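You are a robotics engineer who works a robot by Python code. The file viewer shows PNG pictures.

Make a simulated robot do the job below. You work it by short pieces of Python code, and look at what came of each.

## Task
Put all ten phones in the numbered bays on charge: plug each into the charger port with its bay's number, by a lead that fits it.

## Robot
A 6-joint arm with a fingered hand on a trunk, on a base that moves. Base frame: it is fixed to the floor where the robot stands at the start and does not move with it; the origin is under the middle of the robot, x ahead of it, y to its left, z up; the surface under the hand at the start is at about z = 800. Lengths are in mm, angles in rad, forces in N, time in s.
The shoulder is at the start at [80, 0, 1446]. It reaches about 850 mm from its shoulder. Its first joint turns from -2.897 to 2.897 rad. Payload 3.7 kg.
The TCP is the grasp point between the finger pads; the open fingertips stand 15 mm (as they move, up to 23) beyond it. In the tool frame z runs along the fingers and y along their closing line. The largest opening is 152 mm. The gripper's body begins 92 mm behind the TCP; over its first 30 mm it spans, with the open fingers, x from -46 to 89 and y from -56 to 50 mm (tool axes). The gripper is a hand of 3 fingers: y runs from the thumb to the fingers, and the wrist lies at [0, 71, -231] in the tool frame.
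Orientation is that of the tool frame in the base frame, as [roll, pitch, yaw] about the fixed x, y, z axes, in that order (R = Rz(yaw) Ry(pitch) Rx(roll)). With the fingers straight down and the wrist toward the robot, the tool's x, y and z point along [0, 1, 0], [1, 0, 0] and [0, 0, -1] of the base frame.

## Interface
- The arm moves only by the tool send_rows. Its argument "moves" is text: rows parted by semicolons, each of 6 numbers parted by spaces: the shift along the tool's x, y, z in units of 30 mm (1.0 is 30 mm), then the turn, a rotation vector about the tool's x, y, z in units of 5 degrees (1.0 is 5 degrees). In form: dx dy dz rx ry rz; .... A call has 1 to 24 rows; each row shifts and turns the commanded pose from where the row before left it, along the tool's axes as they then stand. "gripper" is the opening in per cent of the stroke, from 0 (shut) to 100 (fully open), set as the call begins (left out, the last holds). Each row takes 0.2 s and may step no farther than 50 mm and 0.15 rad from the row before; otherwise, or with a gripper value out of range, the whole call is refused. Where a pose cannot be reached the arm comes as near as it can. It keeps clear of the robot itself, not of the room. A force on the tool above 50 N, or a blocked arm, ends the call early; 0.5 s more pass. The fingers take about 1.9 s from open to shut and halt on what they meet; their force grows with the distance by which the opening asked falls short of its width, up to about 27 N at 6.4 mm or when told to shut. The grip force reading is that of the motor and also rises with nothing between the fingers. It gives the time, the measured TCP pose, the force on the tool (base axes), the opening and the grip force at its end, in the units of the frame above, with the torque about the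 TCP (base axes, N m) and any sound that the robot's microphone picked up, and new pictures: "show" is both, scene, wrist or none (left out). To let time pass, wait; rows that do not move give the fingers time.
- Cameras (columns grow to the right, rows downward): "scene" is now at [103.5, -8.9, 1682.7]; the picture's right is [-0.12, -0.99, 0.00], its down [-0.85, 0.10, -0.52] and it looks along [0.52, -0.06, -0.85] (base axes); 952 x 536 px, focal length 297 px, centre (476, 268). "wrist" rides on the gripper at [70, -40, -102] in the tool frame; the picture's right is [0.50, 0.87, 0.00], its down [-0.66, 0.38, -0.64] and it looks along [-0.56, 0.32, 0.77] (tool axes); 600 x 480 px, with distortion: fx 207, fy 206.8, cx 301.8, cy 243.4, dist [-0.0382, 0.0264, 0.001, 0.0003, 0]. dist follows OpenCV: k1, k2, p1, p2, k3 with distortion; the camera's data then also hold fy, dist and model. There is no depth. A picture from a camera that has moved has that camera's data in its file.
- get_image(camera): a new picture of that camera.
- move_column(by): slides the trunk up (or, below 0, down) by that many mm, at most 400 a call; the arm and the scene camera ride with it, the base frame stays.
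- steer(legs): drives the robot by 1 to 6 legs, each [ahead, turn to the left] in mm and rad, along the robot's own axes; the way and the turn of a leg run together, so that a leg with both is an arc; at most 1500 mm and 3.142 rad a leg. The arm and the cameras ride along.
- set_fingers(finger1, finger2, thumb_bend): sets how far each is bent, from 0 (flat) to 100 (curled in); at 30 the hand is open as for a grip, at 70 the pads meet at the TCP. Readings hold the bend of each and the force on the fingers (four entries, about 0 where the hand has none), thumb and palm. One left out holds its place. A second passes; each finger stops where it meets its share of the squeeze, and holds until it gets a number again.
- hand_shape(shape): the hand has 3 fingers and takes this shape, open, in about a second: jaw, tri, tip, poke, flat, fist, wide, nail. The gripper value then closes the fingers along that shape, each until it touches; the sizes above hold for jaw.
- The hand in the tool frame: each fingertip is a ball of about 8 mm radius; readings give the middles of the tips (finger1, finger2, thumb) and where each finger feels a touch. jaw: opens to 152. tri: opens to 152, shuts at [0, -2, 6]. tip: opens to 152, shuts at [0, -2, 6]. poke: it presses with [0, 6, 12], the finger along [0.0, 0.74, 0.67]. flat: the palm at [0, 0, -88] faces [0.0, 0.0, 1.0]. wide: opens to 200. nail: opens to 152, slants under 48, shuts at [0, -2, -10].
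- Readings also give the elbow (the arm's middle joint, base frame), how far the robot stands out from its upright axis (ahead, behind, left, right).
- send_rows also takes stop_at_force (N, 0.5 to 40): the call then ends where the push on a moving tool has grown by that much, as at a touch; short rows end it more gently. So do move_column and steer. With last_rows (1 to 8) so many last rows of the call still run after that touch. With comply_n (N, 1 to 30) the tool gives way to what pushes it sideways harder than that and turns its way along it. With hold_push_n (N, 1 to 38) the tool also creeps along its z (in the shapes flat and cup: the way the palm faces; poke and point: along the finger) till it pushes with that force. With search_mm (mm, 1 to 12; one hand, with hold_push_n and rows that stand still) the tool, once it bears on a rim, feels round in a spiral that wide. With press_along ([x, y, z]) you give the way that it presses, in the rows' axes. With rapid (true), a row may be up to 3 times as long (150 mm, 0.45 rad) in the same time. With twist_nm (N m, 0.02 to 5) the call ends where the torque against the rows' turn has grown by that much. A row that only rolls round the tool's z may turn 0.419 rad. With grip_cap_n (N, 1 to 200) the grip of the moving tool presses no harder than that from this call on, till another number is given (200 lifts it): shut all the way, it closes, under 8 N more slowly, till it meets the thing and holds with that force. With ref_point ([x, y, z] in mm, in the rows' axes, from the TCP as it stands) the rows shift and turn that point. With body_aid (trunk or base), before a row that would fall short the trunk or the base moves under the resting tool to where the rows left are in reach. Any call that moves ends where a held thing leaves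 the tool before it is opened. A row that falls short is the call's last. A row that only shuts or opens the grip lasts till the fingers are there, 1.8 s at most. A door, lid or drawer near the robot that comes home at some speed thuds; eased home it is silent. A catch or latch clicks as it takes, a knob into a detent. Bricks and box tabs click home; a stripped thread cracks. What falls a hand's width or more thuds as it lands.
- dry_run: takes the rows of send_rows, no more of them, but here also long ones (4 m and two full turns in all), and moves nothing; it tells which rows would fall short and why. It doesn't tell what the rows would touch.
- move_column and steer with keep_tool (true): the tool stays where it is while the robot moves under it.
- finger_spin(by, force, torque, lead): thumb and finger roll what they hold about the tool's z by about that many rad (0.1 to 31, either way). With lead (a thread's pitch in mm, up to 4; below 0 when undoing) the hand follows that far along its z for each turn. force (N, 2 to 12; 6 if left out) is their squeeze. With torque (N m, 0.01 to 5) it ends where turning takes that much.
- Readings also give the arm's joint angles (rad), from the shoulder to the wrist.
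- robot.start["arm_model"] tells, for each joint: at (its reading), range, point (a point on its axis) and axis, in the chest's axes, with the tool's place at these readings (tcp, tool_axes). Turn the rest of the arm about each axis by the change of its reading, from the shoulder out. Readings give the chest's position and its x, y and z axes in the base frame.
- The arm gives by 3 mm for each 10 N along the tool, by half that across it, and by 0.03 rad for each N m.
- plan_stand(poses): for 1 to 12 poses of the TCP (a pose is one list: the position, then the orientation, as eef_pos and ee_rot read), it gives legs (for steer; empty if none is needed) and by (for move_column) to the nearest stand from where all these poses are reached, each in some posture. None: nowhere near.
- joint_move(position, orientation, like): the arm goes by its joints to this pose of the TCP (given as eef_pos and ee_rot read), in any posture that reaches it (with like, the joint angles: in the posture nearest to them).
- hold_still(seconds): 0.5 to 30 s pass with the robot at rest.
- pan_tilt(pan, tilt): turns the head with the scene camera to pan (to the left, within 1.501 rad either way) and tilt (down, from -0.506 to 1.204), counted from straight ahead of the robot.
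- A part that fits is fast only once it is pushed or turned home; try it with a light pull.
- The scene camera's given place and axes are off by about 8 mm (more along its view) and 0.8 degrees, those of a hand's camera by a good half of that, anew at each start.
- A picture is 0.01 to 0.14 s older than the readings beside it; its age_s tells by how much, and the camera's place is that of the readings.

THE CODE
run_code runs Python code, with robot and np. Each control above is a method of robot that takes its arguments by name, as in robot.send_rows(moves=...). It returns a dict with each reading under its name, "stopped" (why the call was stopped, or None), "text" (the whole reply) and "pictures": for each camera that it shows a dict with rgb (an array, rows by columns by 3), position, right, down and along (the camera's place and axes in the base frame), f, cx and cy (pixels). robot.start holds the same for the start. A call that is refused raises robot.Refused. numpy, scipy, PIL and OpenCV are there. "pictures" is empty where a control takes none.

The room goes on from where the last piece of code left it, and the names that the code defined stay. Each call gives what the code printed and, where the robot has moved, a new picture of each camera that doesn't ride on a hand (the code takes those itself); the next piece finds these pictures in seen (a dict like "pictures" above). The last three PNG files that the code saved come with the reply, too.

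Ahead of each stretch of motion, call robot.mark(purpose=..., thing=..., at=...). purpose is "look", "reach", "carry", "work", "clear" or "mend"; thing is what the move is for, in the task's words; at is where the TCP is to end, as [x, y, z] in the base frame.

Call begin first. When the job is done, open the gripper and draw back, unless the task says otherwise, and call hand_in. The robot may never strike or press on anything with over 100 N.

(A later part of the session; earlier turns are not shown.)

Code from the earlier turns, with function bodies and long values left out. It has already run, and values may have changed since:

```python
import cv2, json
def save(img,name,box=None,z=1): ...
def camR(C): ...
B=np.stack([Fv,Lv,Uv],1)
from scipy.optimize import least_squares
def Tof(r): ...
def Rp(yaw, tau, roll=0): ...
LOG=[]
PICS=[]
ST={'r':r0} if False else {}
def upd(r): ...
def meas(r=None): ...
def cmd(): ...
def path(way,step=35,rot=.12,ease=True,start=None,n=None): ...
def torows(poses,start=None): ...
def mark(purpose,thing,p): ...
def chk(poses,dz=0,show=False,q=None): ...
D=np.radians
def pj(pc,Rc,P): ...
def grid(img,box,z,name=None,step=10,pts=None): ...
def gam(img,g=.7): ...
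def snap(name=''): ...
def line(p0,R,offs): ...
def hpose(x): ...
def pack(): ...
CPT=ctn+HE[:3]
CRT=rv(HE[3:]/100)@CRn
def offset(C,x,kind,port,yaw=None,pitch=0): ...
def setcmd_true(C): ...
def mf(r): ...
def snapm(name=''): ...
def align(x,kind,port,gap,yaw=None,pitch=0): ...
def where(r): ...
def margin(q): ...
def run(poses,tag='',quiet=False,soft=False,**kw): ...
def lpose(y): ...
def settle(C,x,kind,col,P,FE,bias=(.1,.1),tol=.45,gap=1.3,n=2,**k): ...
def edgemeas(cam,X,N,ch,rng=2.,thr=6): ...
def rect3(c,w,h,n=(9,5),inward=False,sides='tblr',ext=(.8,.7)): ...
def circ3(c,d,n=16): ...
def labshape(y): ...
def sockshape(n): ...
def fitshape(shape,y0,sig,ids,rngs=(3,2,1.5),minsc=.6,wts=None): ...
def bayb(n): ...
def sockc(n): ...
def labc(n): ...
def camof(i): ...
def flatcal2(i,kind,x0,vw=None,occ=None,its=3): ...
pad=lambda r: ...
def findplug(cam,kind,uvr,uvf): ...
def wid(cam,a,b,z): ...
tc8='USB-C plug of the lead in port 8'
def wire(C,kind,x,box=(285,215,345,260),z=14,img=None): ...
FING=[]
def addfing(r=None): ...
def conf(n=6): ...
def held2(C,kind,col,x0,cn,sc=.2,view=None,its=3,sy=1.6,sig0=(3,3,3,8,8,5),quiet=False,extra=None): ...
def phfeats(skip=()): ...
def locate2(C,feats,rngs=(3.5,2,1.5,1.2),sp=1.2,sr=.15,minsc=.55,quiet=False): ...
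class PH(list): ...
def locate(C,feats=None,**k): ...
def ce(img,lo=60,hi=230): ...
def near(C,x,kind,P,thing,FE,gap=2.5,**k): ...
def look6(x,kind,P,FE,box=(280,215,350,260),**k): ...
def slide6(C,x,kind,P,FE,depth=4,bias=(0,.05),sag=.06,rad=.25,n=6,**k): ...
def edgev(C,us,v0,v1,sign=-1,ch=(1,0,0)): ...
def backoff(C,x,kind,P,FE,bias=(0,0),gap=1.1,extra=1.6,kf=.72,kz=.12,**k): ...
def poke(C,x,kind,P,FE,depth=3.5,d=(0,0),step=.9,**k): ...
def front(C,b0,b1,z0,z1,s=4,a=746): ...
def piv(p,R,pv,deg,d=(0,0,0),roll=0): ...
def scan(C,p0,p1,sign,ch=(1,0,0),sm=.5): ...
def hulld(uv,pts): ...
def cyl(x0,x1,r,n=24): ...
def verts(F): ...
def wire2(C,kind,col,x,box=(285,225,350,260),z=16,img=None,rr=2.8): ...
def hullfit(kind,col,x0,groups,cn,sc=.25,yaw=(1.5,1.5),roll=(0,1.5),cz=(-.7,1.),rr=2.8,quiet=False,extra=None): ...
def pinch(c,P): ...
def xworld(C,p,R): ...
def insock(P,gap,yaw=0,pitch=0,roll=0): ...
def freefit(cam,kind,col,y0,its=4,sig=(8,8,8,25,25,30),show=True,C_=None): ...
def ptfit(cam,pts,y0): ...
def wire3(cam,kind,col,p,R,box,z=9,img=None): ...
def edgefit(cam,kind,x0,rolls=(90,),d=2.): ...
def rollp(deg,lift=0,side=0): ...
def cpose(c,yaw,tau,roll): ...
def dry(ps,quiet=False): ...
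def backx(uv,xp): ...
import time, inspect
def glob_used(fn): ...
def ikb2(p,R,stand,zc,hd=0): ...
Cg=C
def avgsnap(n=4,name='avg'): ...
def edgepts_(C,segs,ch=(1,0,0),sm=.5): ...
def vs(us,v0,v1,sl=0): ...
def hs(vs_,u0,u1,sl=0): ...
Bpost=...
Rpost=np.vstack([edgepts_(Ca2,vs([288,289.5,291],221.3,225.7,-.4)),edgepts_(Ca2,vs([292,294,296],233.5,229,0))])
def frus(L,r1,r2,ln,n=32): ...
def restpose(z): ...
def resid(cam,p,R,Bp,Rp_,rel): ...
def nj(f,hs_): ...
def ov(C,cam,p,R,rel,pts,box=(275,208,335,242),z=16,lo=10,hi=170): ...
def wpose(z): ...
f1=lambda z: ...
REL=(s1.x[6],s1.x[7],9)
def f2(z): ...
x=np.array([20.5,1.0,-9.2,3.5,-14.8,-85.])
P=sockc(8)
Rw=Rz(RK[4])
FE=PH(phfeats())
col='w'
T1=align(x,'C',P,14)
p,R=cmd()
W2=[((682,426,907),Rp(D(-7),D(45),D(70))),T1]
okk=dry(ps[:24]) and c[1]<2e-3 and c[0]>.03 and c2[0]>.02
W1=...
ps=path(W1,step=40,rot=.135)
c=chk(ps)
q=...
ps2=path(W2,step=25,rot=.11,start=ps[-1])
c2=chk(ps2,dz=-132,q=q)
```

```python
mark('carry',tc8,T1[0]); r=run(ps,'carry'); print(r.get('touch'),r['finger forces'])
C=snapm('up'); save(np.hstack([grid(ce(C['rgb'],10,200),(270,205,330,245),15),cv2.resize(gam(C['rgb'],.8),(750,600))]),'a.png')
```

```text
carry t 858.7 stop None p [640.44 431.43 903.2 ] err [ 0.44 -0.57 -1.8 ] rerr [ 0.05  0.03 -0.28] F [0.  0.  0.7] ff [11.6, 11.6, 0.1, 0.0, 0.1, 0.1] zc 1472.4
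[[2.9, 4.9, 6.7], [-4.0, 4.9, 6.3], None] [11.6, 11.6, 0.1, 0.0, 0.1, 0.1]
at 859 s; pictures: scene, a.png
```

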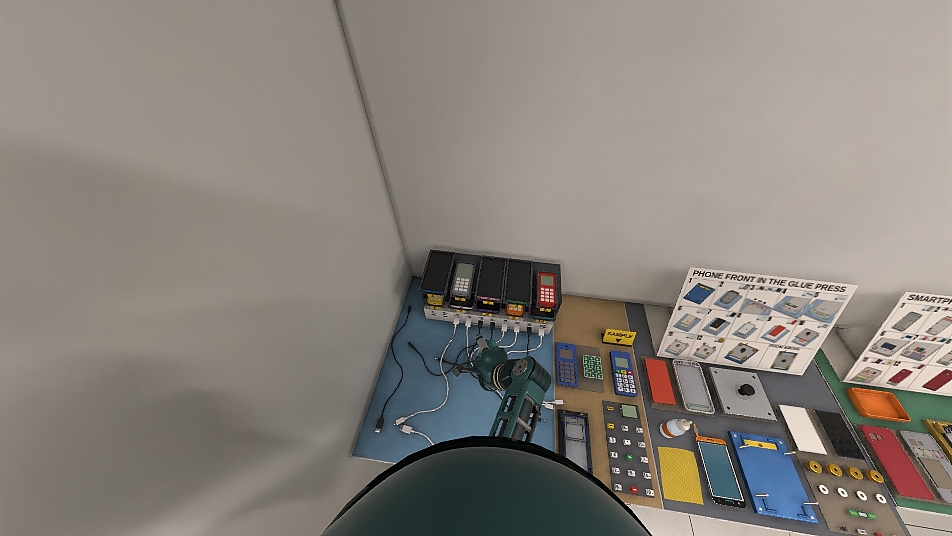

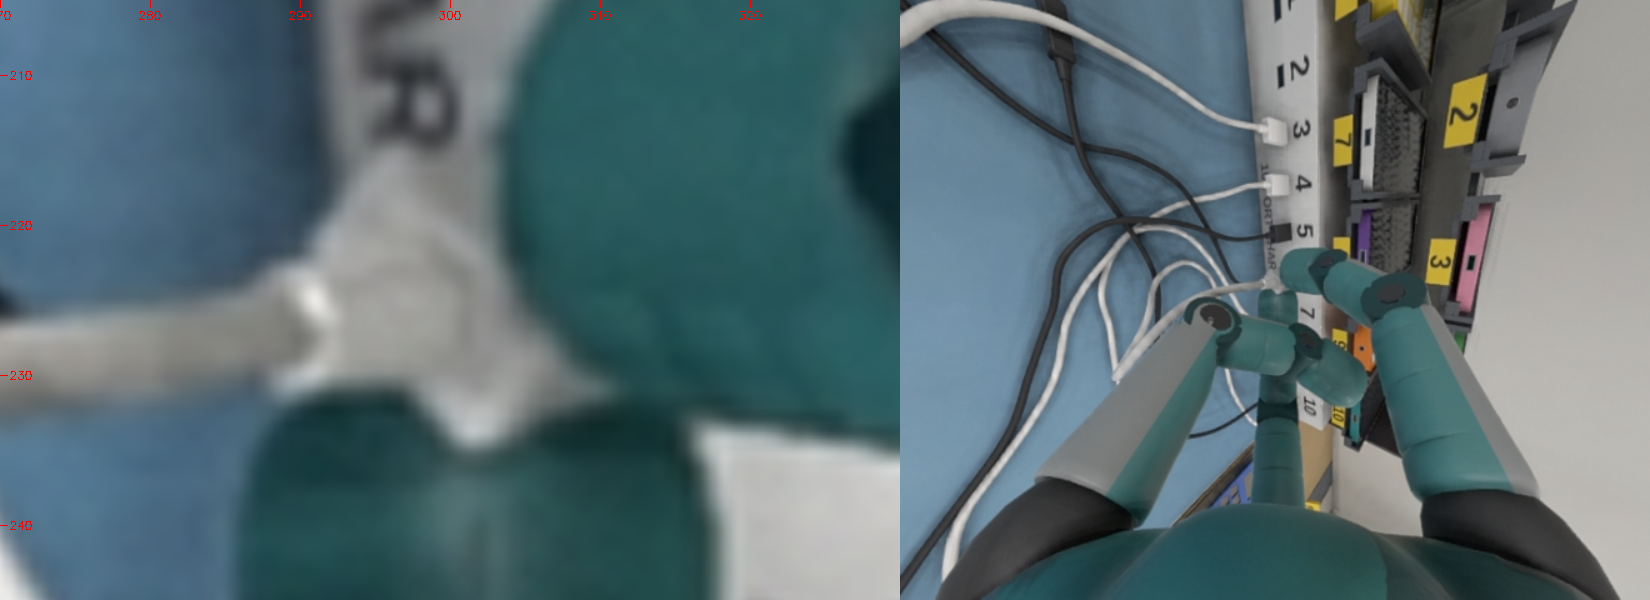

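```python
pk,Rk=cmd(); r=upd(robot.move_column(by=-132,keep_tool=True)); print(r['stopped'],r['chest position'],meas()[0],r['finger forces'][:2]); ST['cmd']=Tof(r)
ps2=path(W2,step=25,rot=.11); c2=chk(ps2); print(len(ps2),c2[:2])
if dry(ps2):
    r=run(ps2,'carry'); print(r.get('touch'),r['finger forces'],r['joint angles'])
    C=snap('pre'); save(np.hstack([grid(ce(C['rgb'],10,200),(270,195,340,245),13),cv2.resize(gam(C['rgb'],.8),(812,650))]),'a.png'); locate(C,FE); offset(C,x,'C',P)
```

```text
None [419.9, 108.6, 1339.4] [640.67 431.24 904.9 ] [11.6, 11.6]
10 (np.float64(0.064), np.float64(0.0))
dry: ok
carry t 863.5 stop None p [705.93 426.06 906.1 ] err [ 0.4  1.3 -1.1] rerr [-0.04 -0.23 -0.07] F [-0.3  0.1  0.1] ff [11.7, 11.8, 0.1, 0.0, 0.1, 0.2] zc 1339.5
[[3.1, 5.1, 5.8], [-3.2, 5.4, 6.5], None] [11.7, 11.8, 0.1, 0.0, 0.1, 0.2] [0.518, 0.325, 0.0, 0.997, 1.388, -1.939, -0.248]
locate2 [0.22 2.34 1.83 0.1  0.11 0.08] sd [0.04 0.04 0.03] med 0.34 [('L1', 34), ('S1', 6), ('L2', 36), ('S2', 16), ('L3', 36), ('S3', 20), ('L4', 23), ('S4', 20), ('L6', 36), ('S6', 16), ('L7', 35), ('S7', 20), ('L8', 11), ('L9', 10), ('P1', 13), ('P2', 24), ('D3', 35), ('D4', 37), ('D8', 54), ('D9', 45), ('D1', 16), ('D2', 40)]
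tip-port (fwd,left,up) [-13.54   3.24   1.61] angle (roll,-pitch,yaw) [0.1  0.02 0.01]
at 864 s; pictures: scene, a.png
```

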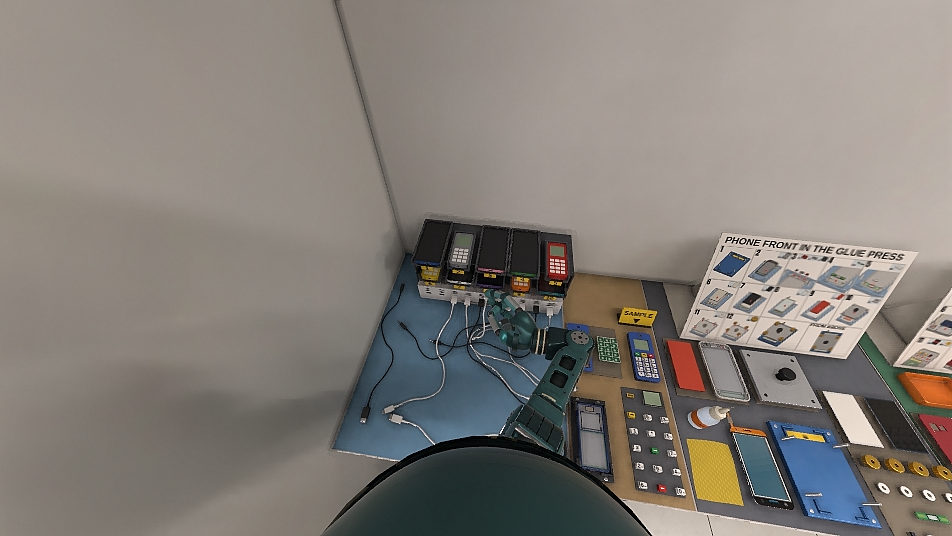

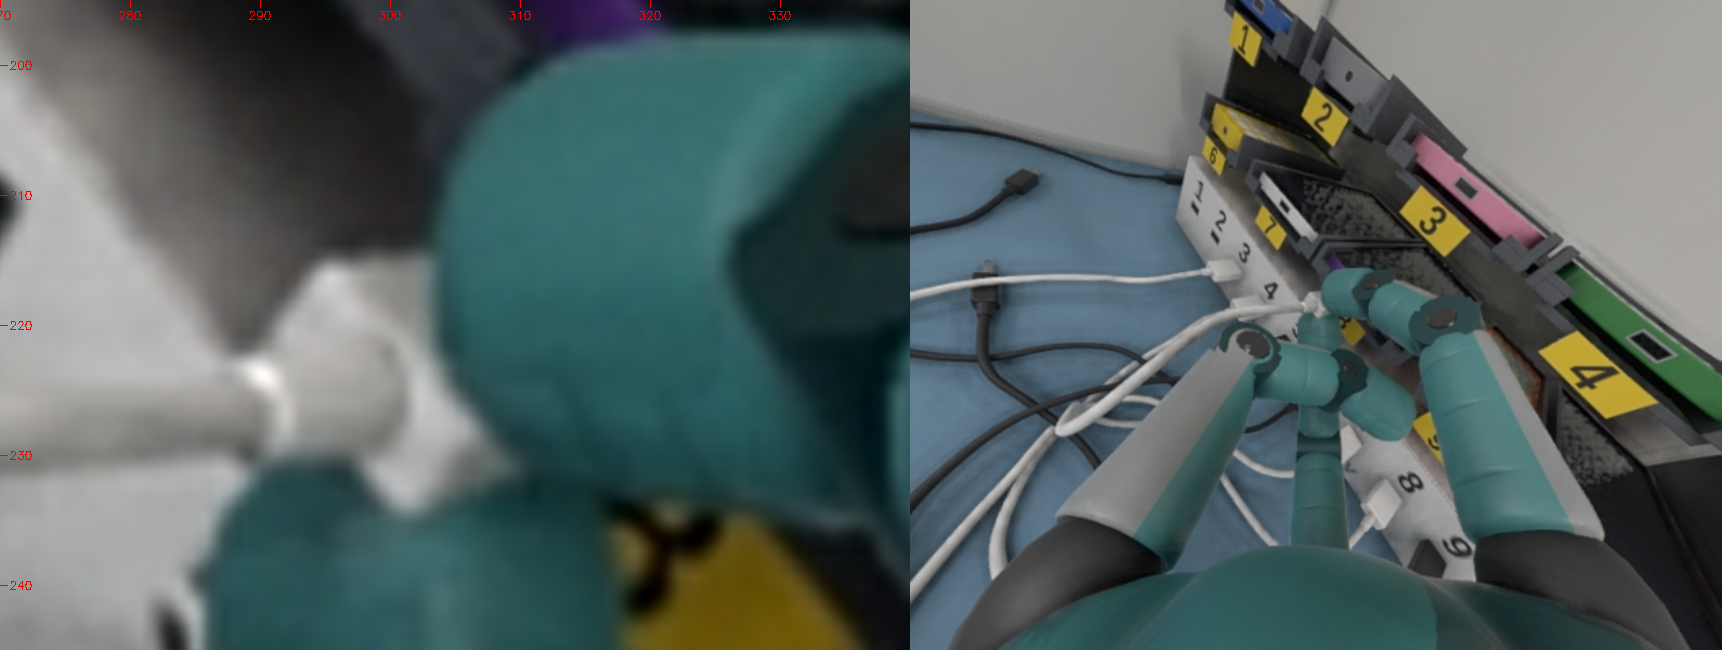

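```python
Ca=avgsnap(3); Cc=dict(C); Cc['rgb']=(Ca['rgbs']*3+C['rgb'])/4
save(grid(ce(Cc['rgb'],60,240),(275,208,318,240),26),'a.png'); print([c['r']['fingertips'][:2] for c in PICS[-3:]])
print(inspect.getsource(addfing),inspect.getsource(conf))
```

```text
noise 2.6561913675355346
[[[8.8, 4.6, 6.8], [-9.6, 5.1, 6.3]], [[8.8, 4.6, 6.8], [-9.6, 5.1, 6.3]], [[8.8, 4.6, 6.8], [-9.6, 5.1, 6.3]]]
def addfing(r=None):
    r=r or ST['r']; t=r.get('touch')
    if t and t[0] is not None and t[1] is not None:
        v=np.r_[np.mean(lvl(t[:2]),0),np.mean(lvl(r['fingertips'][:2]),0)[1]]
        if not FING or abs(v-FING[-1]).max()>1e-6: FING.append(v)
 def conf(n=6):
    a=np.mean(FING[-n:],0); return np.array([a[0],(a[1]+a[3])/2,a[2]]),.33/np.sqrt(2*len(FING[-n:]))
at 864 s; pictures: a.png
```

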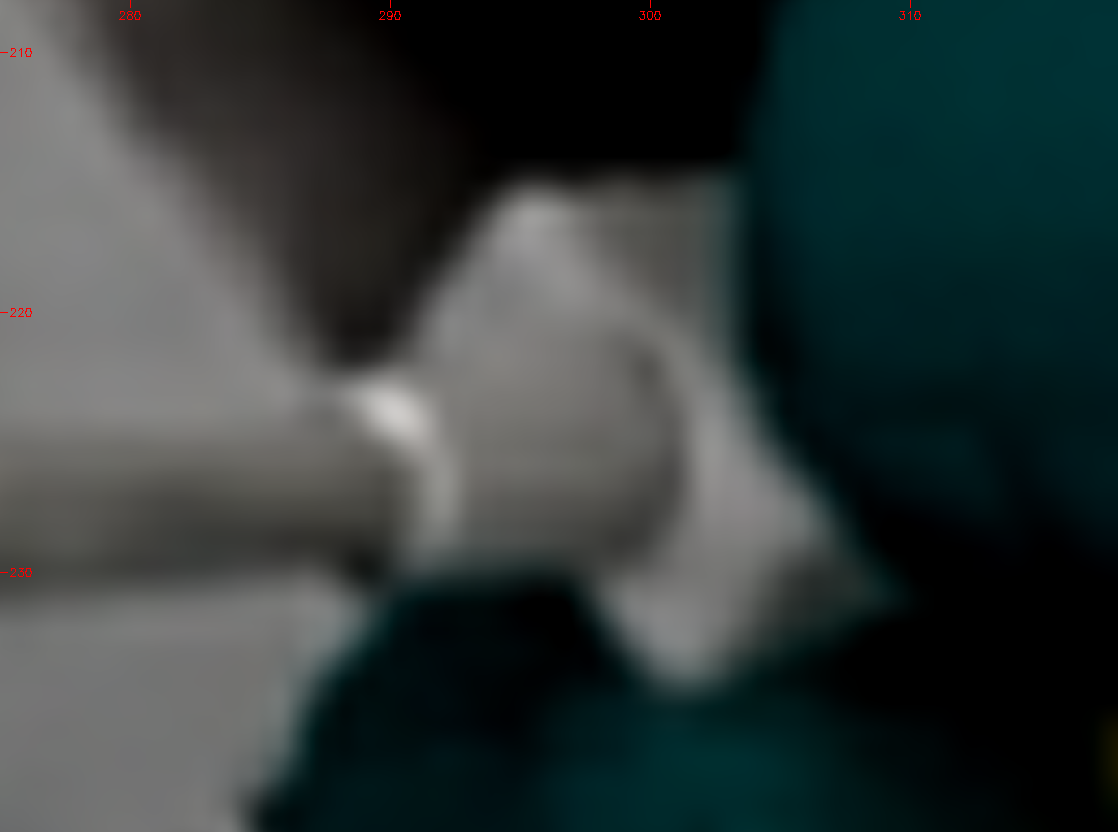

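```python
Bn=np.vstack([edgepts_(Cc,vs([297,299,301,302.3],212,217,-.1)),edgepts_(Cc,vs([303.5,305,307],236.5,231.5,-.45)),edgepts_(Cc,hs([231.5,232.5,233.3],295.5,301,.8)),edgepts_(Cc,hs([217,218.5,220],290.5,296,-.6))])
Rn=np.vstack([edgepts_(Cc,vs([288.5],220,224)),edgepts_(Cc,vs([291.5,293.5,295.5],233,228,0))])
TC={'position':CPT,'right':CRT[:,0],'down':CRT[:,1],'along':CRT[:,2]}
mid=np.array([-.4,5.05,6.55]); xp=x.copy()
def fit3(Bs,Rs,xp,sp=(1.2,9,1.0,2.5,1.2,3)):
    def f(z):
        p,R=hpose(z[:6]); c=R.T@(mid-p); return np.r_[(resid(TC,p,R,Bs,Rs,REL)-z[6])/.22,c[2]/.25,(z[:6]-xp)/sp,(z[6]-.1)/.12]
    so=least_squares(f,np.r_[xp,.1],jac=nj(f,[.1,.1,.1,.3,.3,.3,.02]),x_scale=[1,1,1,3,3,3,.2]); z=so.x; Cv=np.linalg.inv(so.jac.T@so.jac)
    tip=lambda z:lpose(z[:6])[0]+lpose(z[:6])[1][:,0]*6.3; Jt=np.array([(tip(z+e*.01)-tip(z))/.01 for e in np.eye(7)]).T
    p,R=hpose(z[:6]); print(z.round(2),'tip',tip(z).round(2),np.sqrt(np.diag(Jt@Cv@Jt.T)).round(2),'contact',(R.T@(mid-p)).round(1),(so.fun[:len(Bs)+len(Rs)]*.22).round(1)); return z[:6]
xa=fit3(Bpost,Rpost,xp); xb=fit3(Bn,Rn,xp); xc=fit3(Bn,Rn,xp,sp=(3,9,3,6,4,6))
save(ov(Cc,TC,*hpose(xb),REL,np.vstack([Bn,Rn]),lo=60,hi=240),'a.png')
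for q in (x,xa,xb,xc): offset(C,q,'C',P)
```

```text
[ 21.35   0.85  -9.99   3.83 -14.85 -86.15   0.2 ] tip [ 27.42   1.26 -11.61] [0.33 0.55 0.37] contact [-15.   -3.1  -0.1] [-0.   0.1  0.1 -0.2  0.4  0.3 -0.4 -0.2  0.3 -0.2 -0.2  0.  -0.1 -0.   0.1  0.2 -0.1  0.1 -0.   0. ]
[ 21.71   0.31 -10.12   2.37 -13.74 -88.06  -0.04] tip [ 27.83   0.57 -11.62] [0.34 0.54 0.39] contact [-15.3  -3.4  -0. ] [-0.2  0.1 -0.1 -0.1 -0.2 -0.  -0.2 -0.2  0.1  0.1 -0.2  0.   0.   0.2  0.   0.1  0.1]
[ 22.03   0.54 -10.01   3.69 -12.64 -88.85   0.  ] tip [ 28.16   0.94 -11.39] [0.4  0.89 0.62] contact [-15.6  -3.5   0.1] [-0.2  0.1 -0.  -0.1 -0.2  0.  -0.2 -0.1  0.1  0.1 -0.2  0.   0.1  0.1 -0.   0.   0.1]
tip-port (fwd,left,up) [-13.54   3.24   1.61] angle (roll,-pitch,yaw) [0.1  0.02 0.01]
tip-port (fwd,left,up) [-12.53   3.78   1.4 ] angle (roll,-pitch,yaw) [-1.13 -0.3   0.08]
tip-port (fwd,left,up) [-12.18   3.64   0.69] angle (roll,-pitch,yaw) [-2.68  1.04 -1.12]
tip-port (fwd,left,up) [-11.9    3.36   1.07] angle (roll,-pitch,yaw) [-3.79 -0.29 -2.14]
at 864 s; pictures: a.png
```

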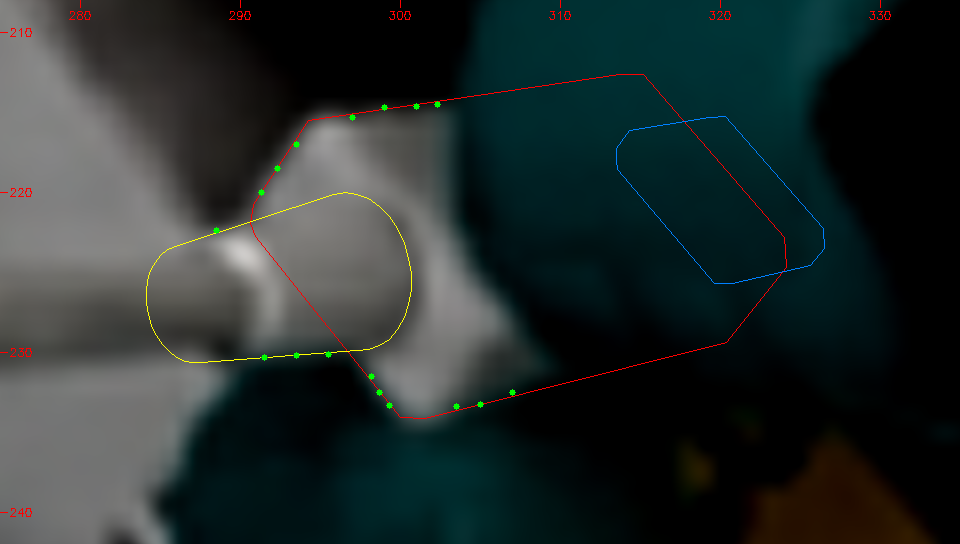

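```python
x=np.array([21.5,.4,-9.9,2.6,-14,-87.5]); FING.clear()
C=near(C,x,'C',P,tc8,FE,gap=2.2); print(ST['r']['joint angles'],mf(ST['r']))
save(np.hstack([ov(C,TC,*hpose(x),REL,[],lo=30,hi=240,box=(275,190,345,250),z=11),cv2.resize(gam(C['rgb'],.8),(825,660))]),'a.png')
```

```text
locate2 [-0.2   1.25  1.06  0.03  0.14  0.05] sd [0.04 0.04 0.03] med 0.36 [('L1', 36), ('L2', 36), ('S2', 16), ('L3', 36), ('S3', 20), ('L4', 23), ('S4', 20), ('L6', 29), ('S6', 15), ('L7', 36), ('S7', 20), ('L8', 6), ('L9', 9), ('P1', 9), ('P2', 21), ('D3', 34), ('D4', 37), ('D5', 35), ('D7', 5), ('D8', 54), ('D9', 49), ('D1', 16), ('D2', 40)]
tip-port (fwd,left,up) [-3.34 -0.67 -0.5 ] angle (roll,-pitch,yaw) [-0.28  0.12 -0.13]
[0.518, 0.401, 0.0, 0.827, 1.381, -1.946, -0.346] [ 0.61 -0.85 -0.6 ]
at 865 s; pictures: scene, a.png
```

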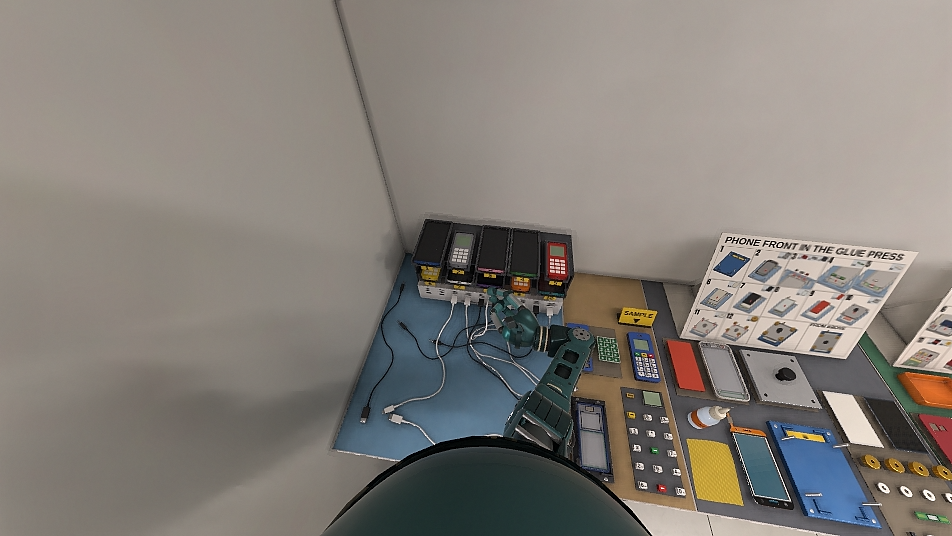

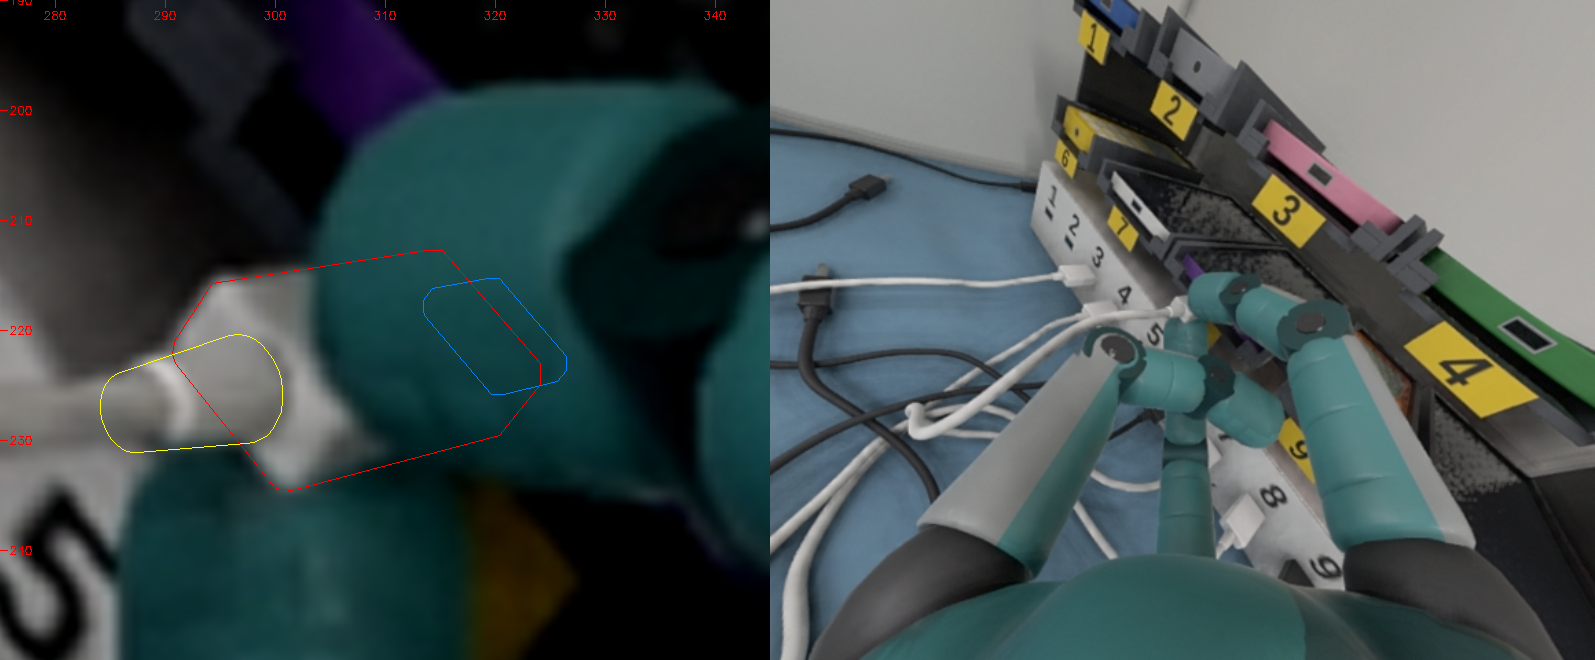

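```python
C,ok=settle(C,x,'C',col,P,FE,bias=(0,0),tol=.4,gap=1.6); print(ok)
if ok:
    C=poke(C,x,'C',P,FE,depth=4.0); save(np.hstack([ov(C,TC,*hpose(x),REL,[],lo=30,hi=240,box=(275,190,345,250),z=11),cv2.resize(gam(C['rgb'],.8),(825,660))]),'a.png')
```

```text
locate2 [-0.44  1.37  1.79  0.13  0.13  0.08] sd [0.04 0.04 0.03] med 0.33 [('L1', 36), ('L2', 35), ('S2', 16), ('L3', 36), ('S3', 20), ('L4', 23), ('S4', 20), ('L6', 29), ('S6', 15), ('L7', 36), ('S7', 20), ('L8', 6), ('L9', 10), ('P1', 9), ('P2', 21), ('D3', 34), ('D4', 37), ('D5', 34), ('D7', 10), ('D8', 54), ('D9', 44), ('D1', 16), ('D2', 40)]
tip-port (fwd,left,up) [-1.65  0.07  0.05] angle (roll,-pitch,yaw) [-0.33  0.17 -0.15]
True
F [-3.74 -0.56  0.6 ] T [ 0.02 -0.01  0.03] acts at y,z [8. 3.]
None
locate2 [-0.29  1.99  1.66  0.09  0.1   0.09] sd [0.04 0.04 0.03] med 0.37 [('L1', 33), ('L2', 36), ('S2', 16), ('L3', 36), ('S3', 20), ('L4', 23), ('S4', 20), ('L6', 29), ('S6', 14), ('L7', 36), ('S7', 20), ('L9', 15), ('P1', 9), ('P2', 20), ('D3', 33), ('D4', 37), ('D5', 28), ('D7', 20), ('D8', 53), ('D9', 26), ('D1', 16), ('D2', 40)]
tip-port (fwd,left,up) [ 3.21 -0.24 -0.09] angle (roll,-pitch,yaw) [-0.32  0.14 -0.08]
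touch [array([ 6.7,  2.6, -3. ]), array([ 7.8, -4.3, -1.9])] tips [array([ 6.8,  9. , -3.4]), array([ 7.6, -9.6, -2.9])] [13.8, 13.3]
at 867 s; pictures: scene, a.png
```

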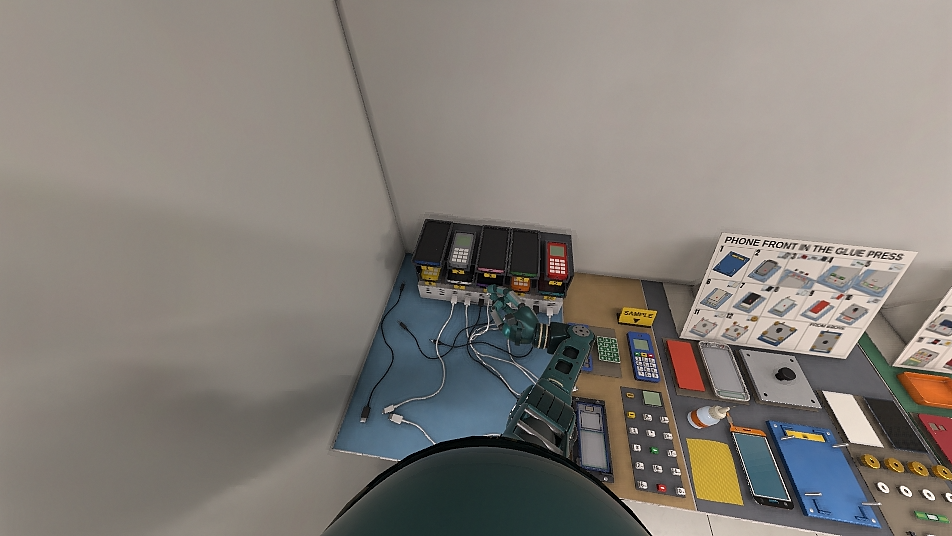

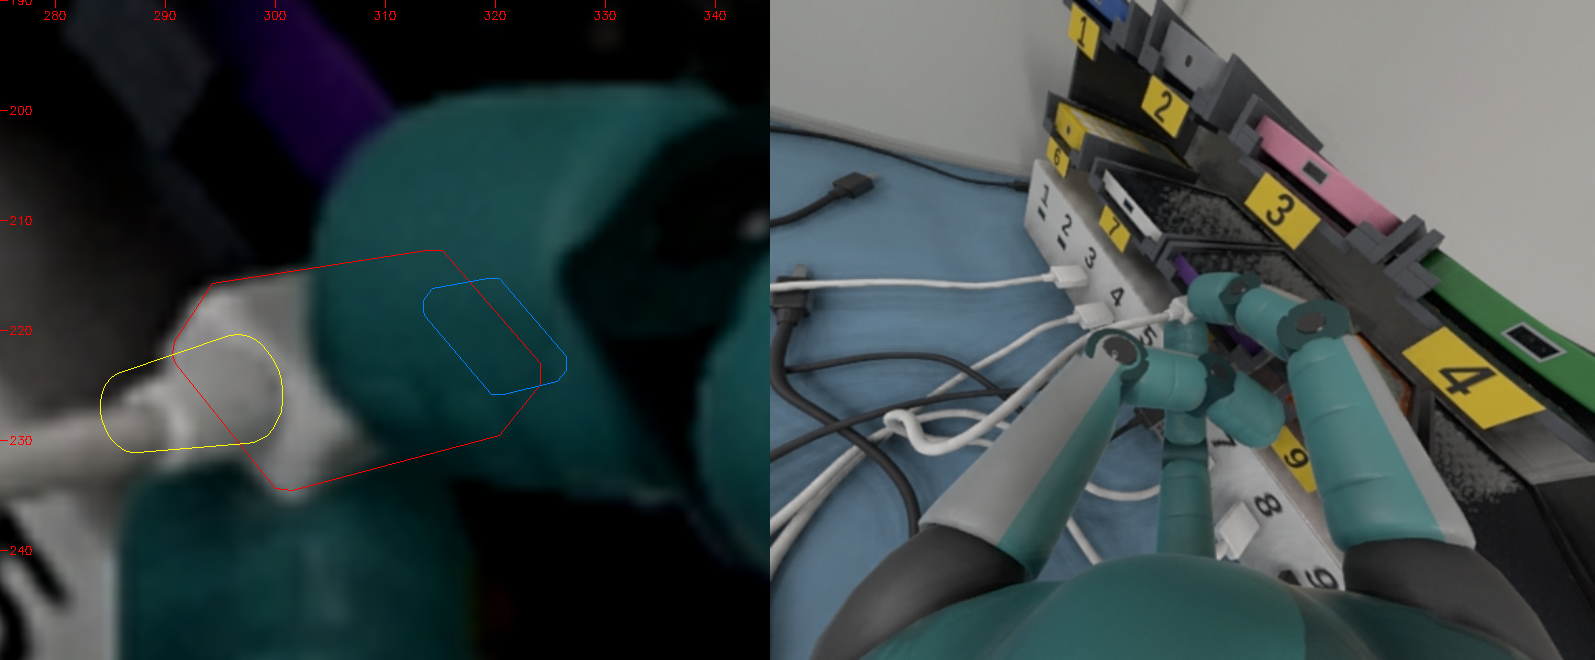

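```python
Cin=C; Ca=avgsnap(3); Cc=dict(C); Cc['rgb']=(Ca['rgbs']*3+C['rgb'])/4
Bn2=np.vstack([edgepts_(Cc,vs([297,299,301,302.3],213.5,218.5,-.2)),edgepts_(Cc,vs([303.5,305,307],237.5,232,-.55)),edgepts_(Cc,hs([233,233.7,234.4],296,301,.8)),edgepts_(Cc,hs([218.5,220,221.5],289,294.5,-.6))])
Rn2=np.vstack([edgepts_(Cc,vs([287,288.5],222,226.5,-.4)),edgepts_(Cc,vs([291,293,295],235,230,-.1))])
mid0=mid.copy(); mid=np.array([-.5,4.7,6.3])
xin=fit3(Bn2,Rn2,x+[-1,0,0,0,0,0],sp=(1.5,9,1.5,5,8,4)); offset(C,xin,'C',P)
save(np.vstack([ov(Cc,TC,*hpose(xin),REL,np.vstack([Bn2,Rn2]),lo=40,hi=200,box=(275,208,330,240),z=18),grid(ce(Cc['rgb'],40,200),(275,208,330,240),18)]),'a.png')
```

```text
noise 2.3170588100692755
[ 21.03   1.59 -10.71   8.5  -16.07 -88.75  -0.03] tip [ 27.02   2.48 -12.46] [0.33 0.99 0.56] contact [-15.5  -3.4   0.1] [ 0.1 -0.1  0.  -0.2 -0.4  0.1 -0.1 -0.1  0.1  0.1 -0.1 -0.1  0.  -0.   0.   0.1  0.   0.1]
tip-port (fwd,left,up) [2.97 0.97 1.68] angle (roll,-pitch,yaw) [-3.1  -5.48  2.19]
at 867 s; pictures: a.png
```

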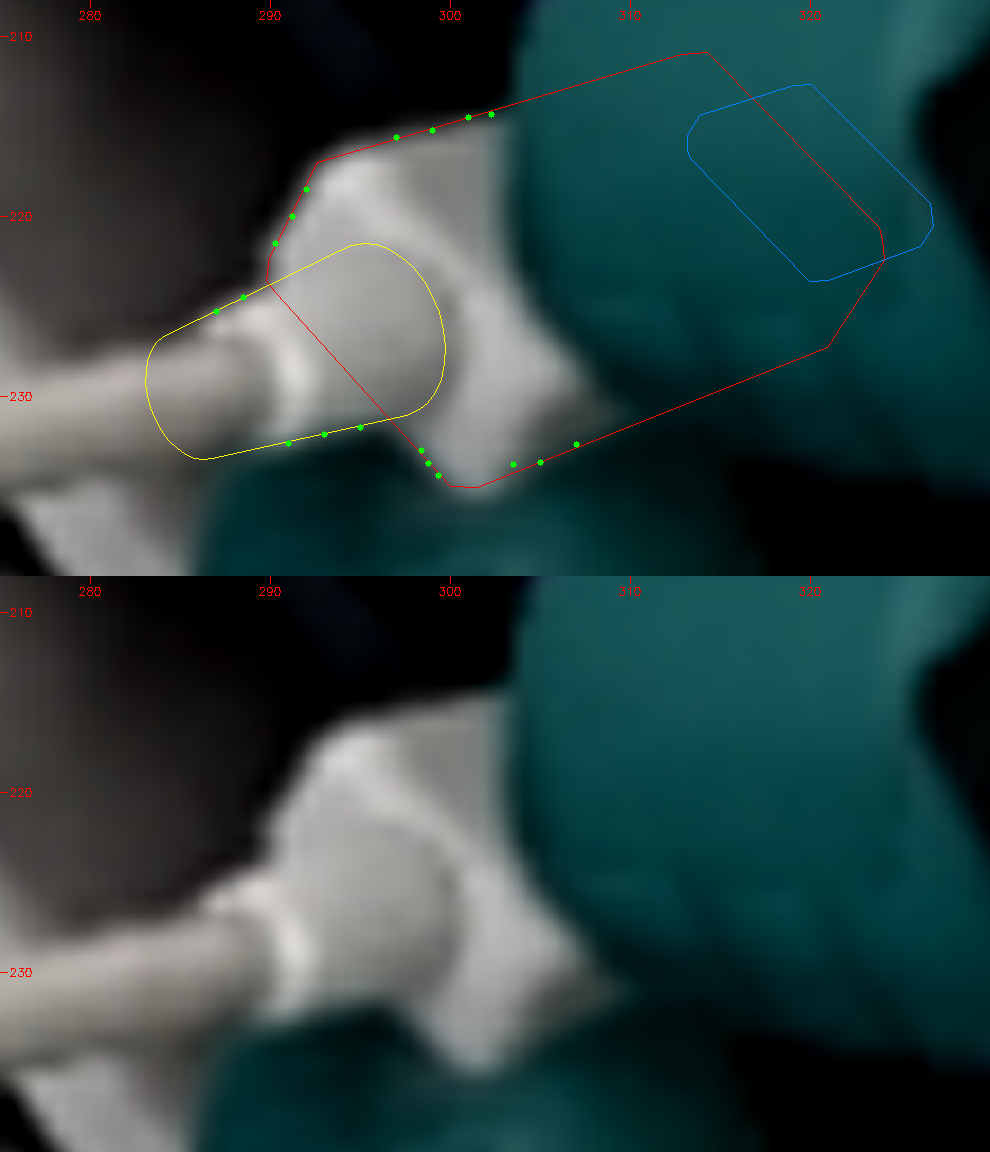

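```python
Ct=[c for c in PICS if c['name']=='trim'][-1]
def faceview(C,P,hw=(50,10),hh=(14,14),s=14,da=0):
    ys=np.arange(hw[0],-hw[1],-1/s); zs=np.arange(hh[0],-hh[1],-1/s); Y,Z=np.meshgrid(ys,zs); X=P+np.stack([np.full(Y.size,da),Y.ravel(),Z.ravel()],1)@Rw.T
    cam=C['cam']; uv=pj(cam['position'],camR(cam),X).astype(np.float32); im=cv2.remap(gam(C['rgb'],.6),uv[:,0].reshape(Y.shape),uv[:,1].reshape(Y.shape),cv2.INTER_CUBIC)
    for yy in range(-(hw[1]//10)*10,hw[0],10):
        for zz in (-10,-5,0,5,10): cv2.circle(im,(int((hw[0]-yy)*s),int((hh[0]-zz)*s)),2,(255,0,0),-1)
    return im
Cp=[c for c in PICS if c['name']=='pre'][-1]
save(np.vstack([faceview(c,P,hw=(70,10)) for c in (Cp,Ct,Cin)]),'a.png')
for r in LOG[-4:]: 
    r=r if isinstance(r,dict) else r[-1]
    print(r['t'],mf(r),(B.T@np.array(r['torque'])).round(3),r['finger forces'][:2],r.get('touch'),r['fingertips'][:2])
```

```text
863.5 [-0.3  0.1  0.1] [-0.03 -0.02  0.04] [11.7, 11.8] [[3.1, 5.1, 5.8], [-3.2, 5.4, 6.5], None] [[8.8, 4.6, 6.8], [-9.6, 5.1, 6.3]]
864.6 [ 0.61 -0.85 -0.6 ] [ 0.02 -0.    0.02] [11.7, 11.7] [[2.5, 5.8, 6.6], [-4.3, 4.5, 6.1], None] [[8.8, 4.6, 6.8], [-9.6, 5.1, 6.3]]
865.2 [ 0.38 -0.17  0.5 ] [-0.    0.01  0.01] [11.7, 11.7] [[3.1, 4.5, 5.8], [-3.9, 4.8, 6.0], None] [[8.8, 4.6, 6.8], [-9.6, 5.1, 6.3]]
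867.3 [-3.74 -0.56  0.6 ] [ 0.02 -0.01  0.03] [13.8, 13.3] [[2.6, 4.3, 6.0], [-4.3, 5.8, 5.5], None] [[9.0, 4.2, 6.3], [-9.6, 5.1, 6.3]]
at 867 s; pictures: a.png
```

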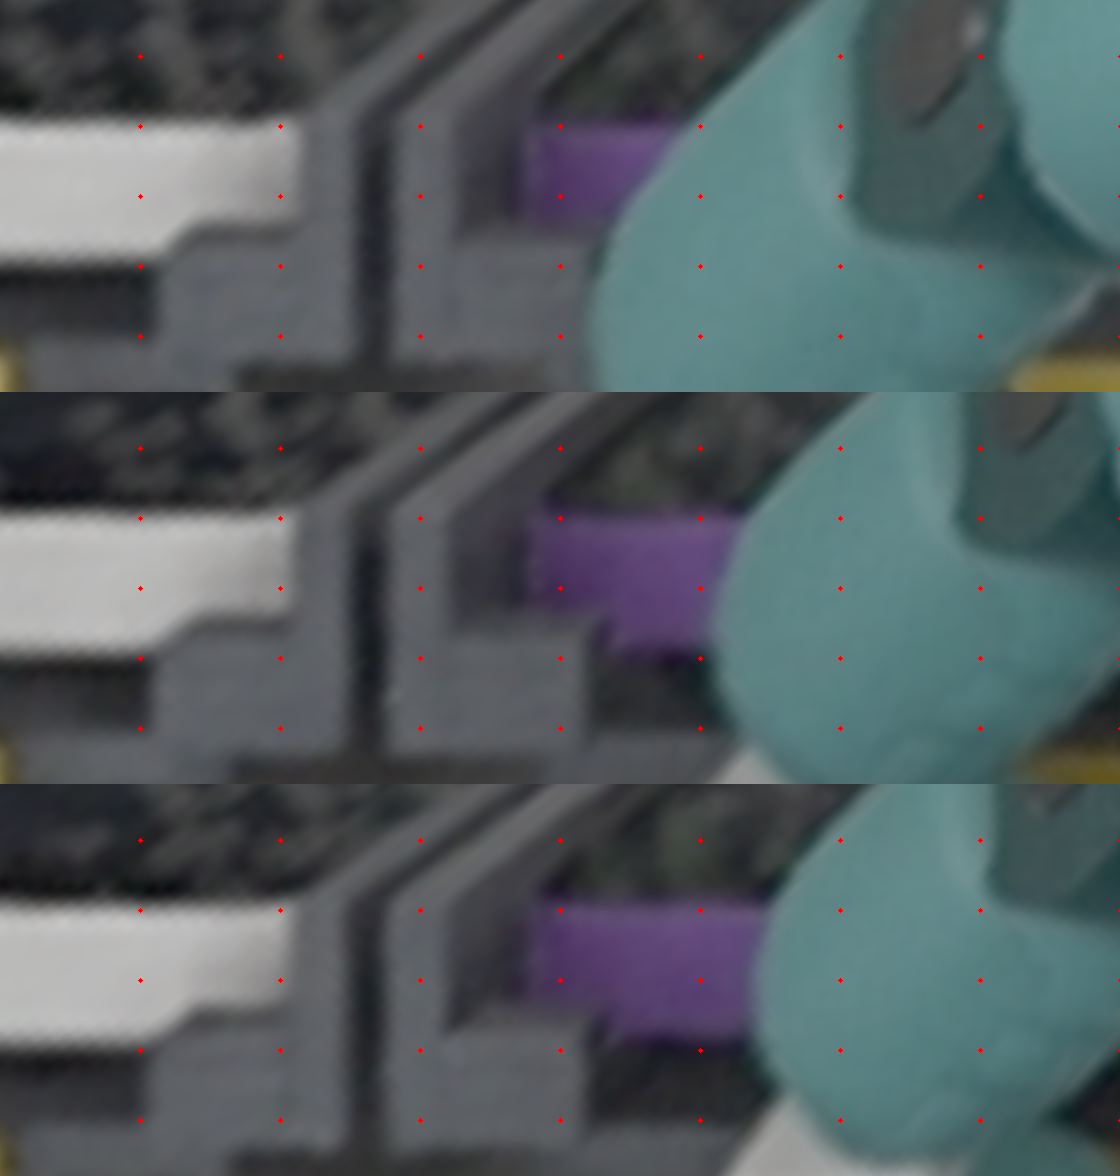

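```python
pc_,Rc_=cmd(); mark('work',tc8,align(x,'C',P,-6.3)[0])
L=[(-1.2,0,0),(-2.2,.6,0),(-2.3,1.6,0),(-2.3,2.5,0),(-2.3,2.5,0),(-2.3,2.5,0),(-2.3,2.5,0)]
r=run(line(pc_,Rc_,[Rw@np.array(d,float) for d in L]),'ease',quiet=True); where(r)
C=snapm('in'); locate(C,FE,quiet=True); offset(C,x,'C',P); print(r['finger forces'][:2],r['touch'])
save(np.vstack([np.hstack([ov(c,TC,*hpose(x),REL,[],lo=40,hi=220,box=(275,205,325,240),z=12) for c in cs]) for cs in ((Ct,Cin),(C,C))]),'a.png')
```

```text
F [-0.09 -0.87  0.57] T [ 0.03  0.02 -0.03] acts at y,z [-30. -18.]
tip-port (fwd,left,up) [ 1.92  2.36 -0.13] angle (roll,-pitch,yaw) [0.03 0.04 0.  ]
[12.9, 12.3] [[3.2, 4.9, 7.0], [-3.6, 4.8, 6.2], None]
at 869 s; pictures: scene, a.png
```

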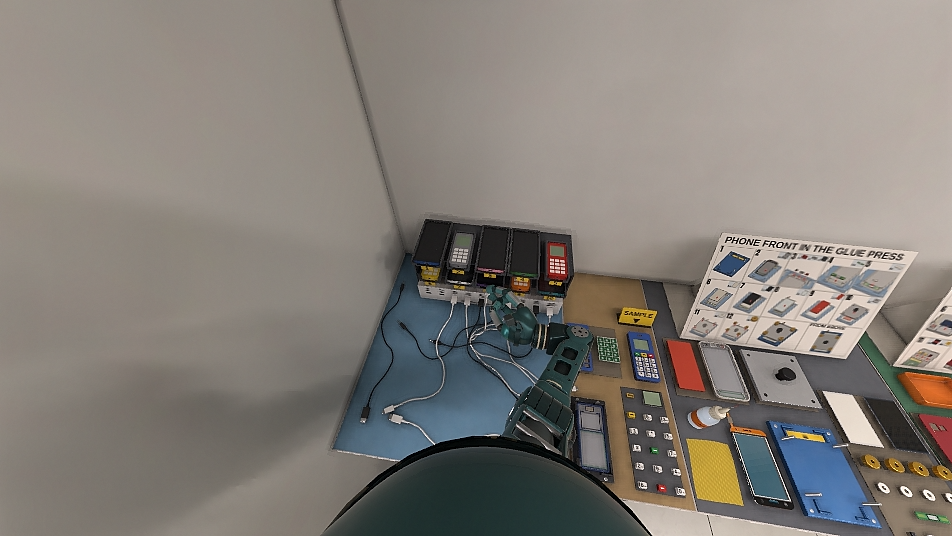

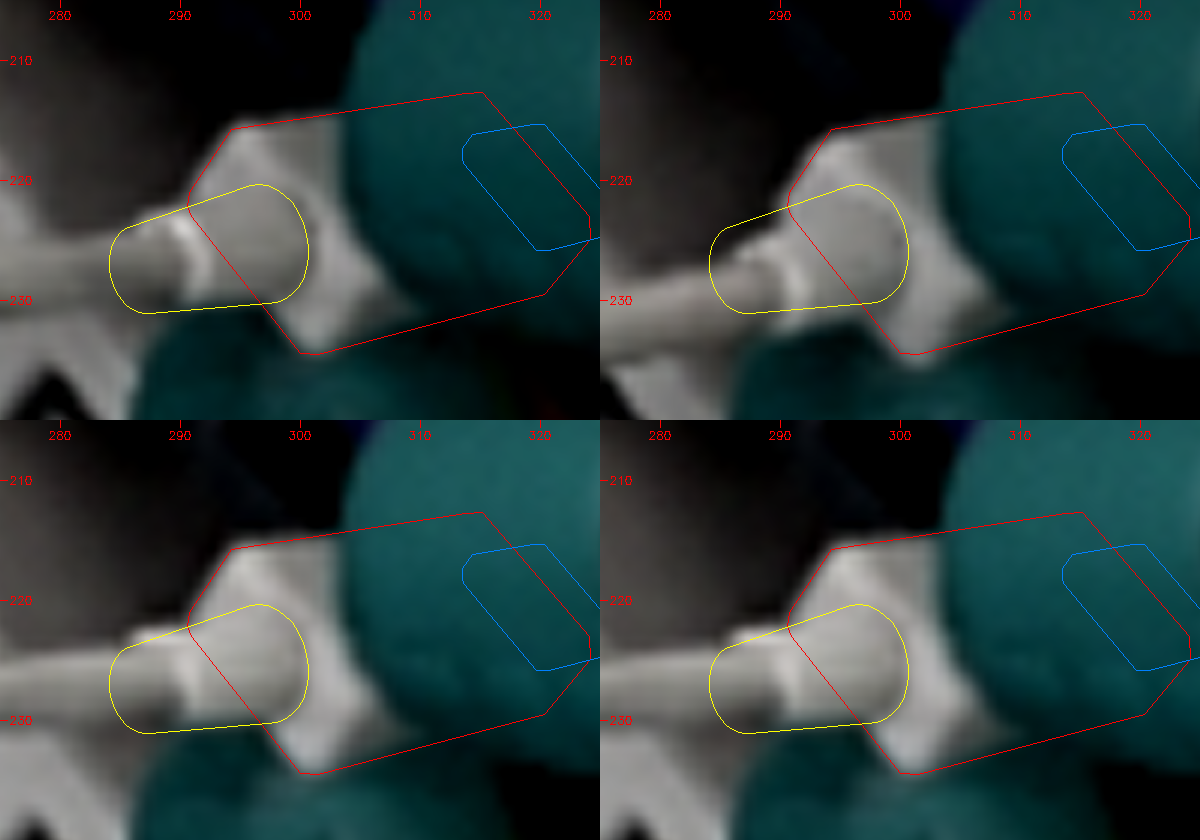

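```python
pc_,Rc_=cmd()
L=[(1.0,0,.1),(2.0,0,.2),(2.6,0,.2),(2.6,0,.2),(2.6,0,.2),(2.6,0,.2)]
r=run(line(pc_,Rc_,[Rw@np.array(d,float) for d in L]),'press',quiet=True); where(r); print(r.get('heard'))
Cb=C; C=snapm('in'); locate(C,FE,quiet=True); offset(C,x,'C',P); print(r['finger forces'][:2],r['touch'],r['fingertips'][:2])
save(np.vstack([np.hstack([ov(c,TC,*hpose(x),REL,[],lo=40,hi=220,box=(275,205,325,240),z=12) for c in cs]) for cs in ((Ct,Cin),(Cb,C))]),'a.png')
```

```text
F [-3.67 -1.1   0.45] T [ 0.03 -0.06  0.  ] acts at y,z [ 0. 16.]
None
tip-port (fwd,left,up) [2.79 1.79 0.03] angle (roll,-pitch,yaw) [0.03 0.12 0.12]
[13.8, 13.3] [[2.9, 5.2, 6.0], [-4.6, 5.7, 6.1], None] [[9.0, 4.2, 6.3], [-9.6, 5.1, 6.3]]
at 870 s; pictures: scene, a.png
```

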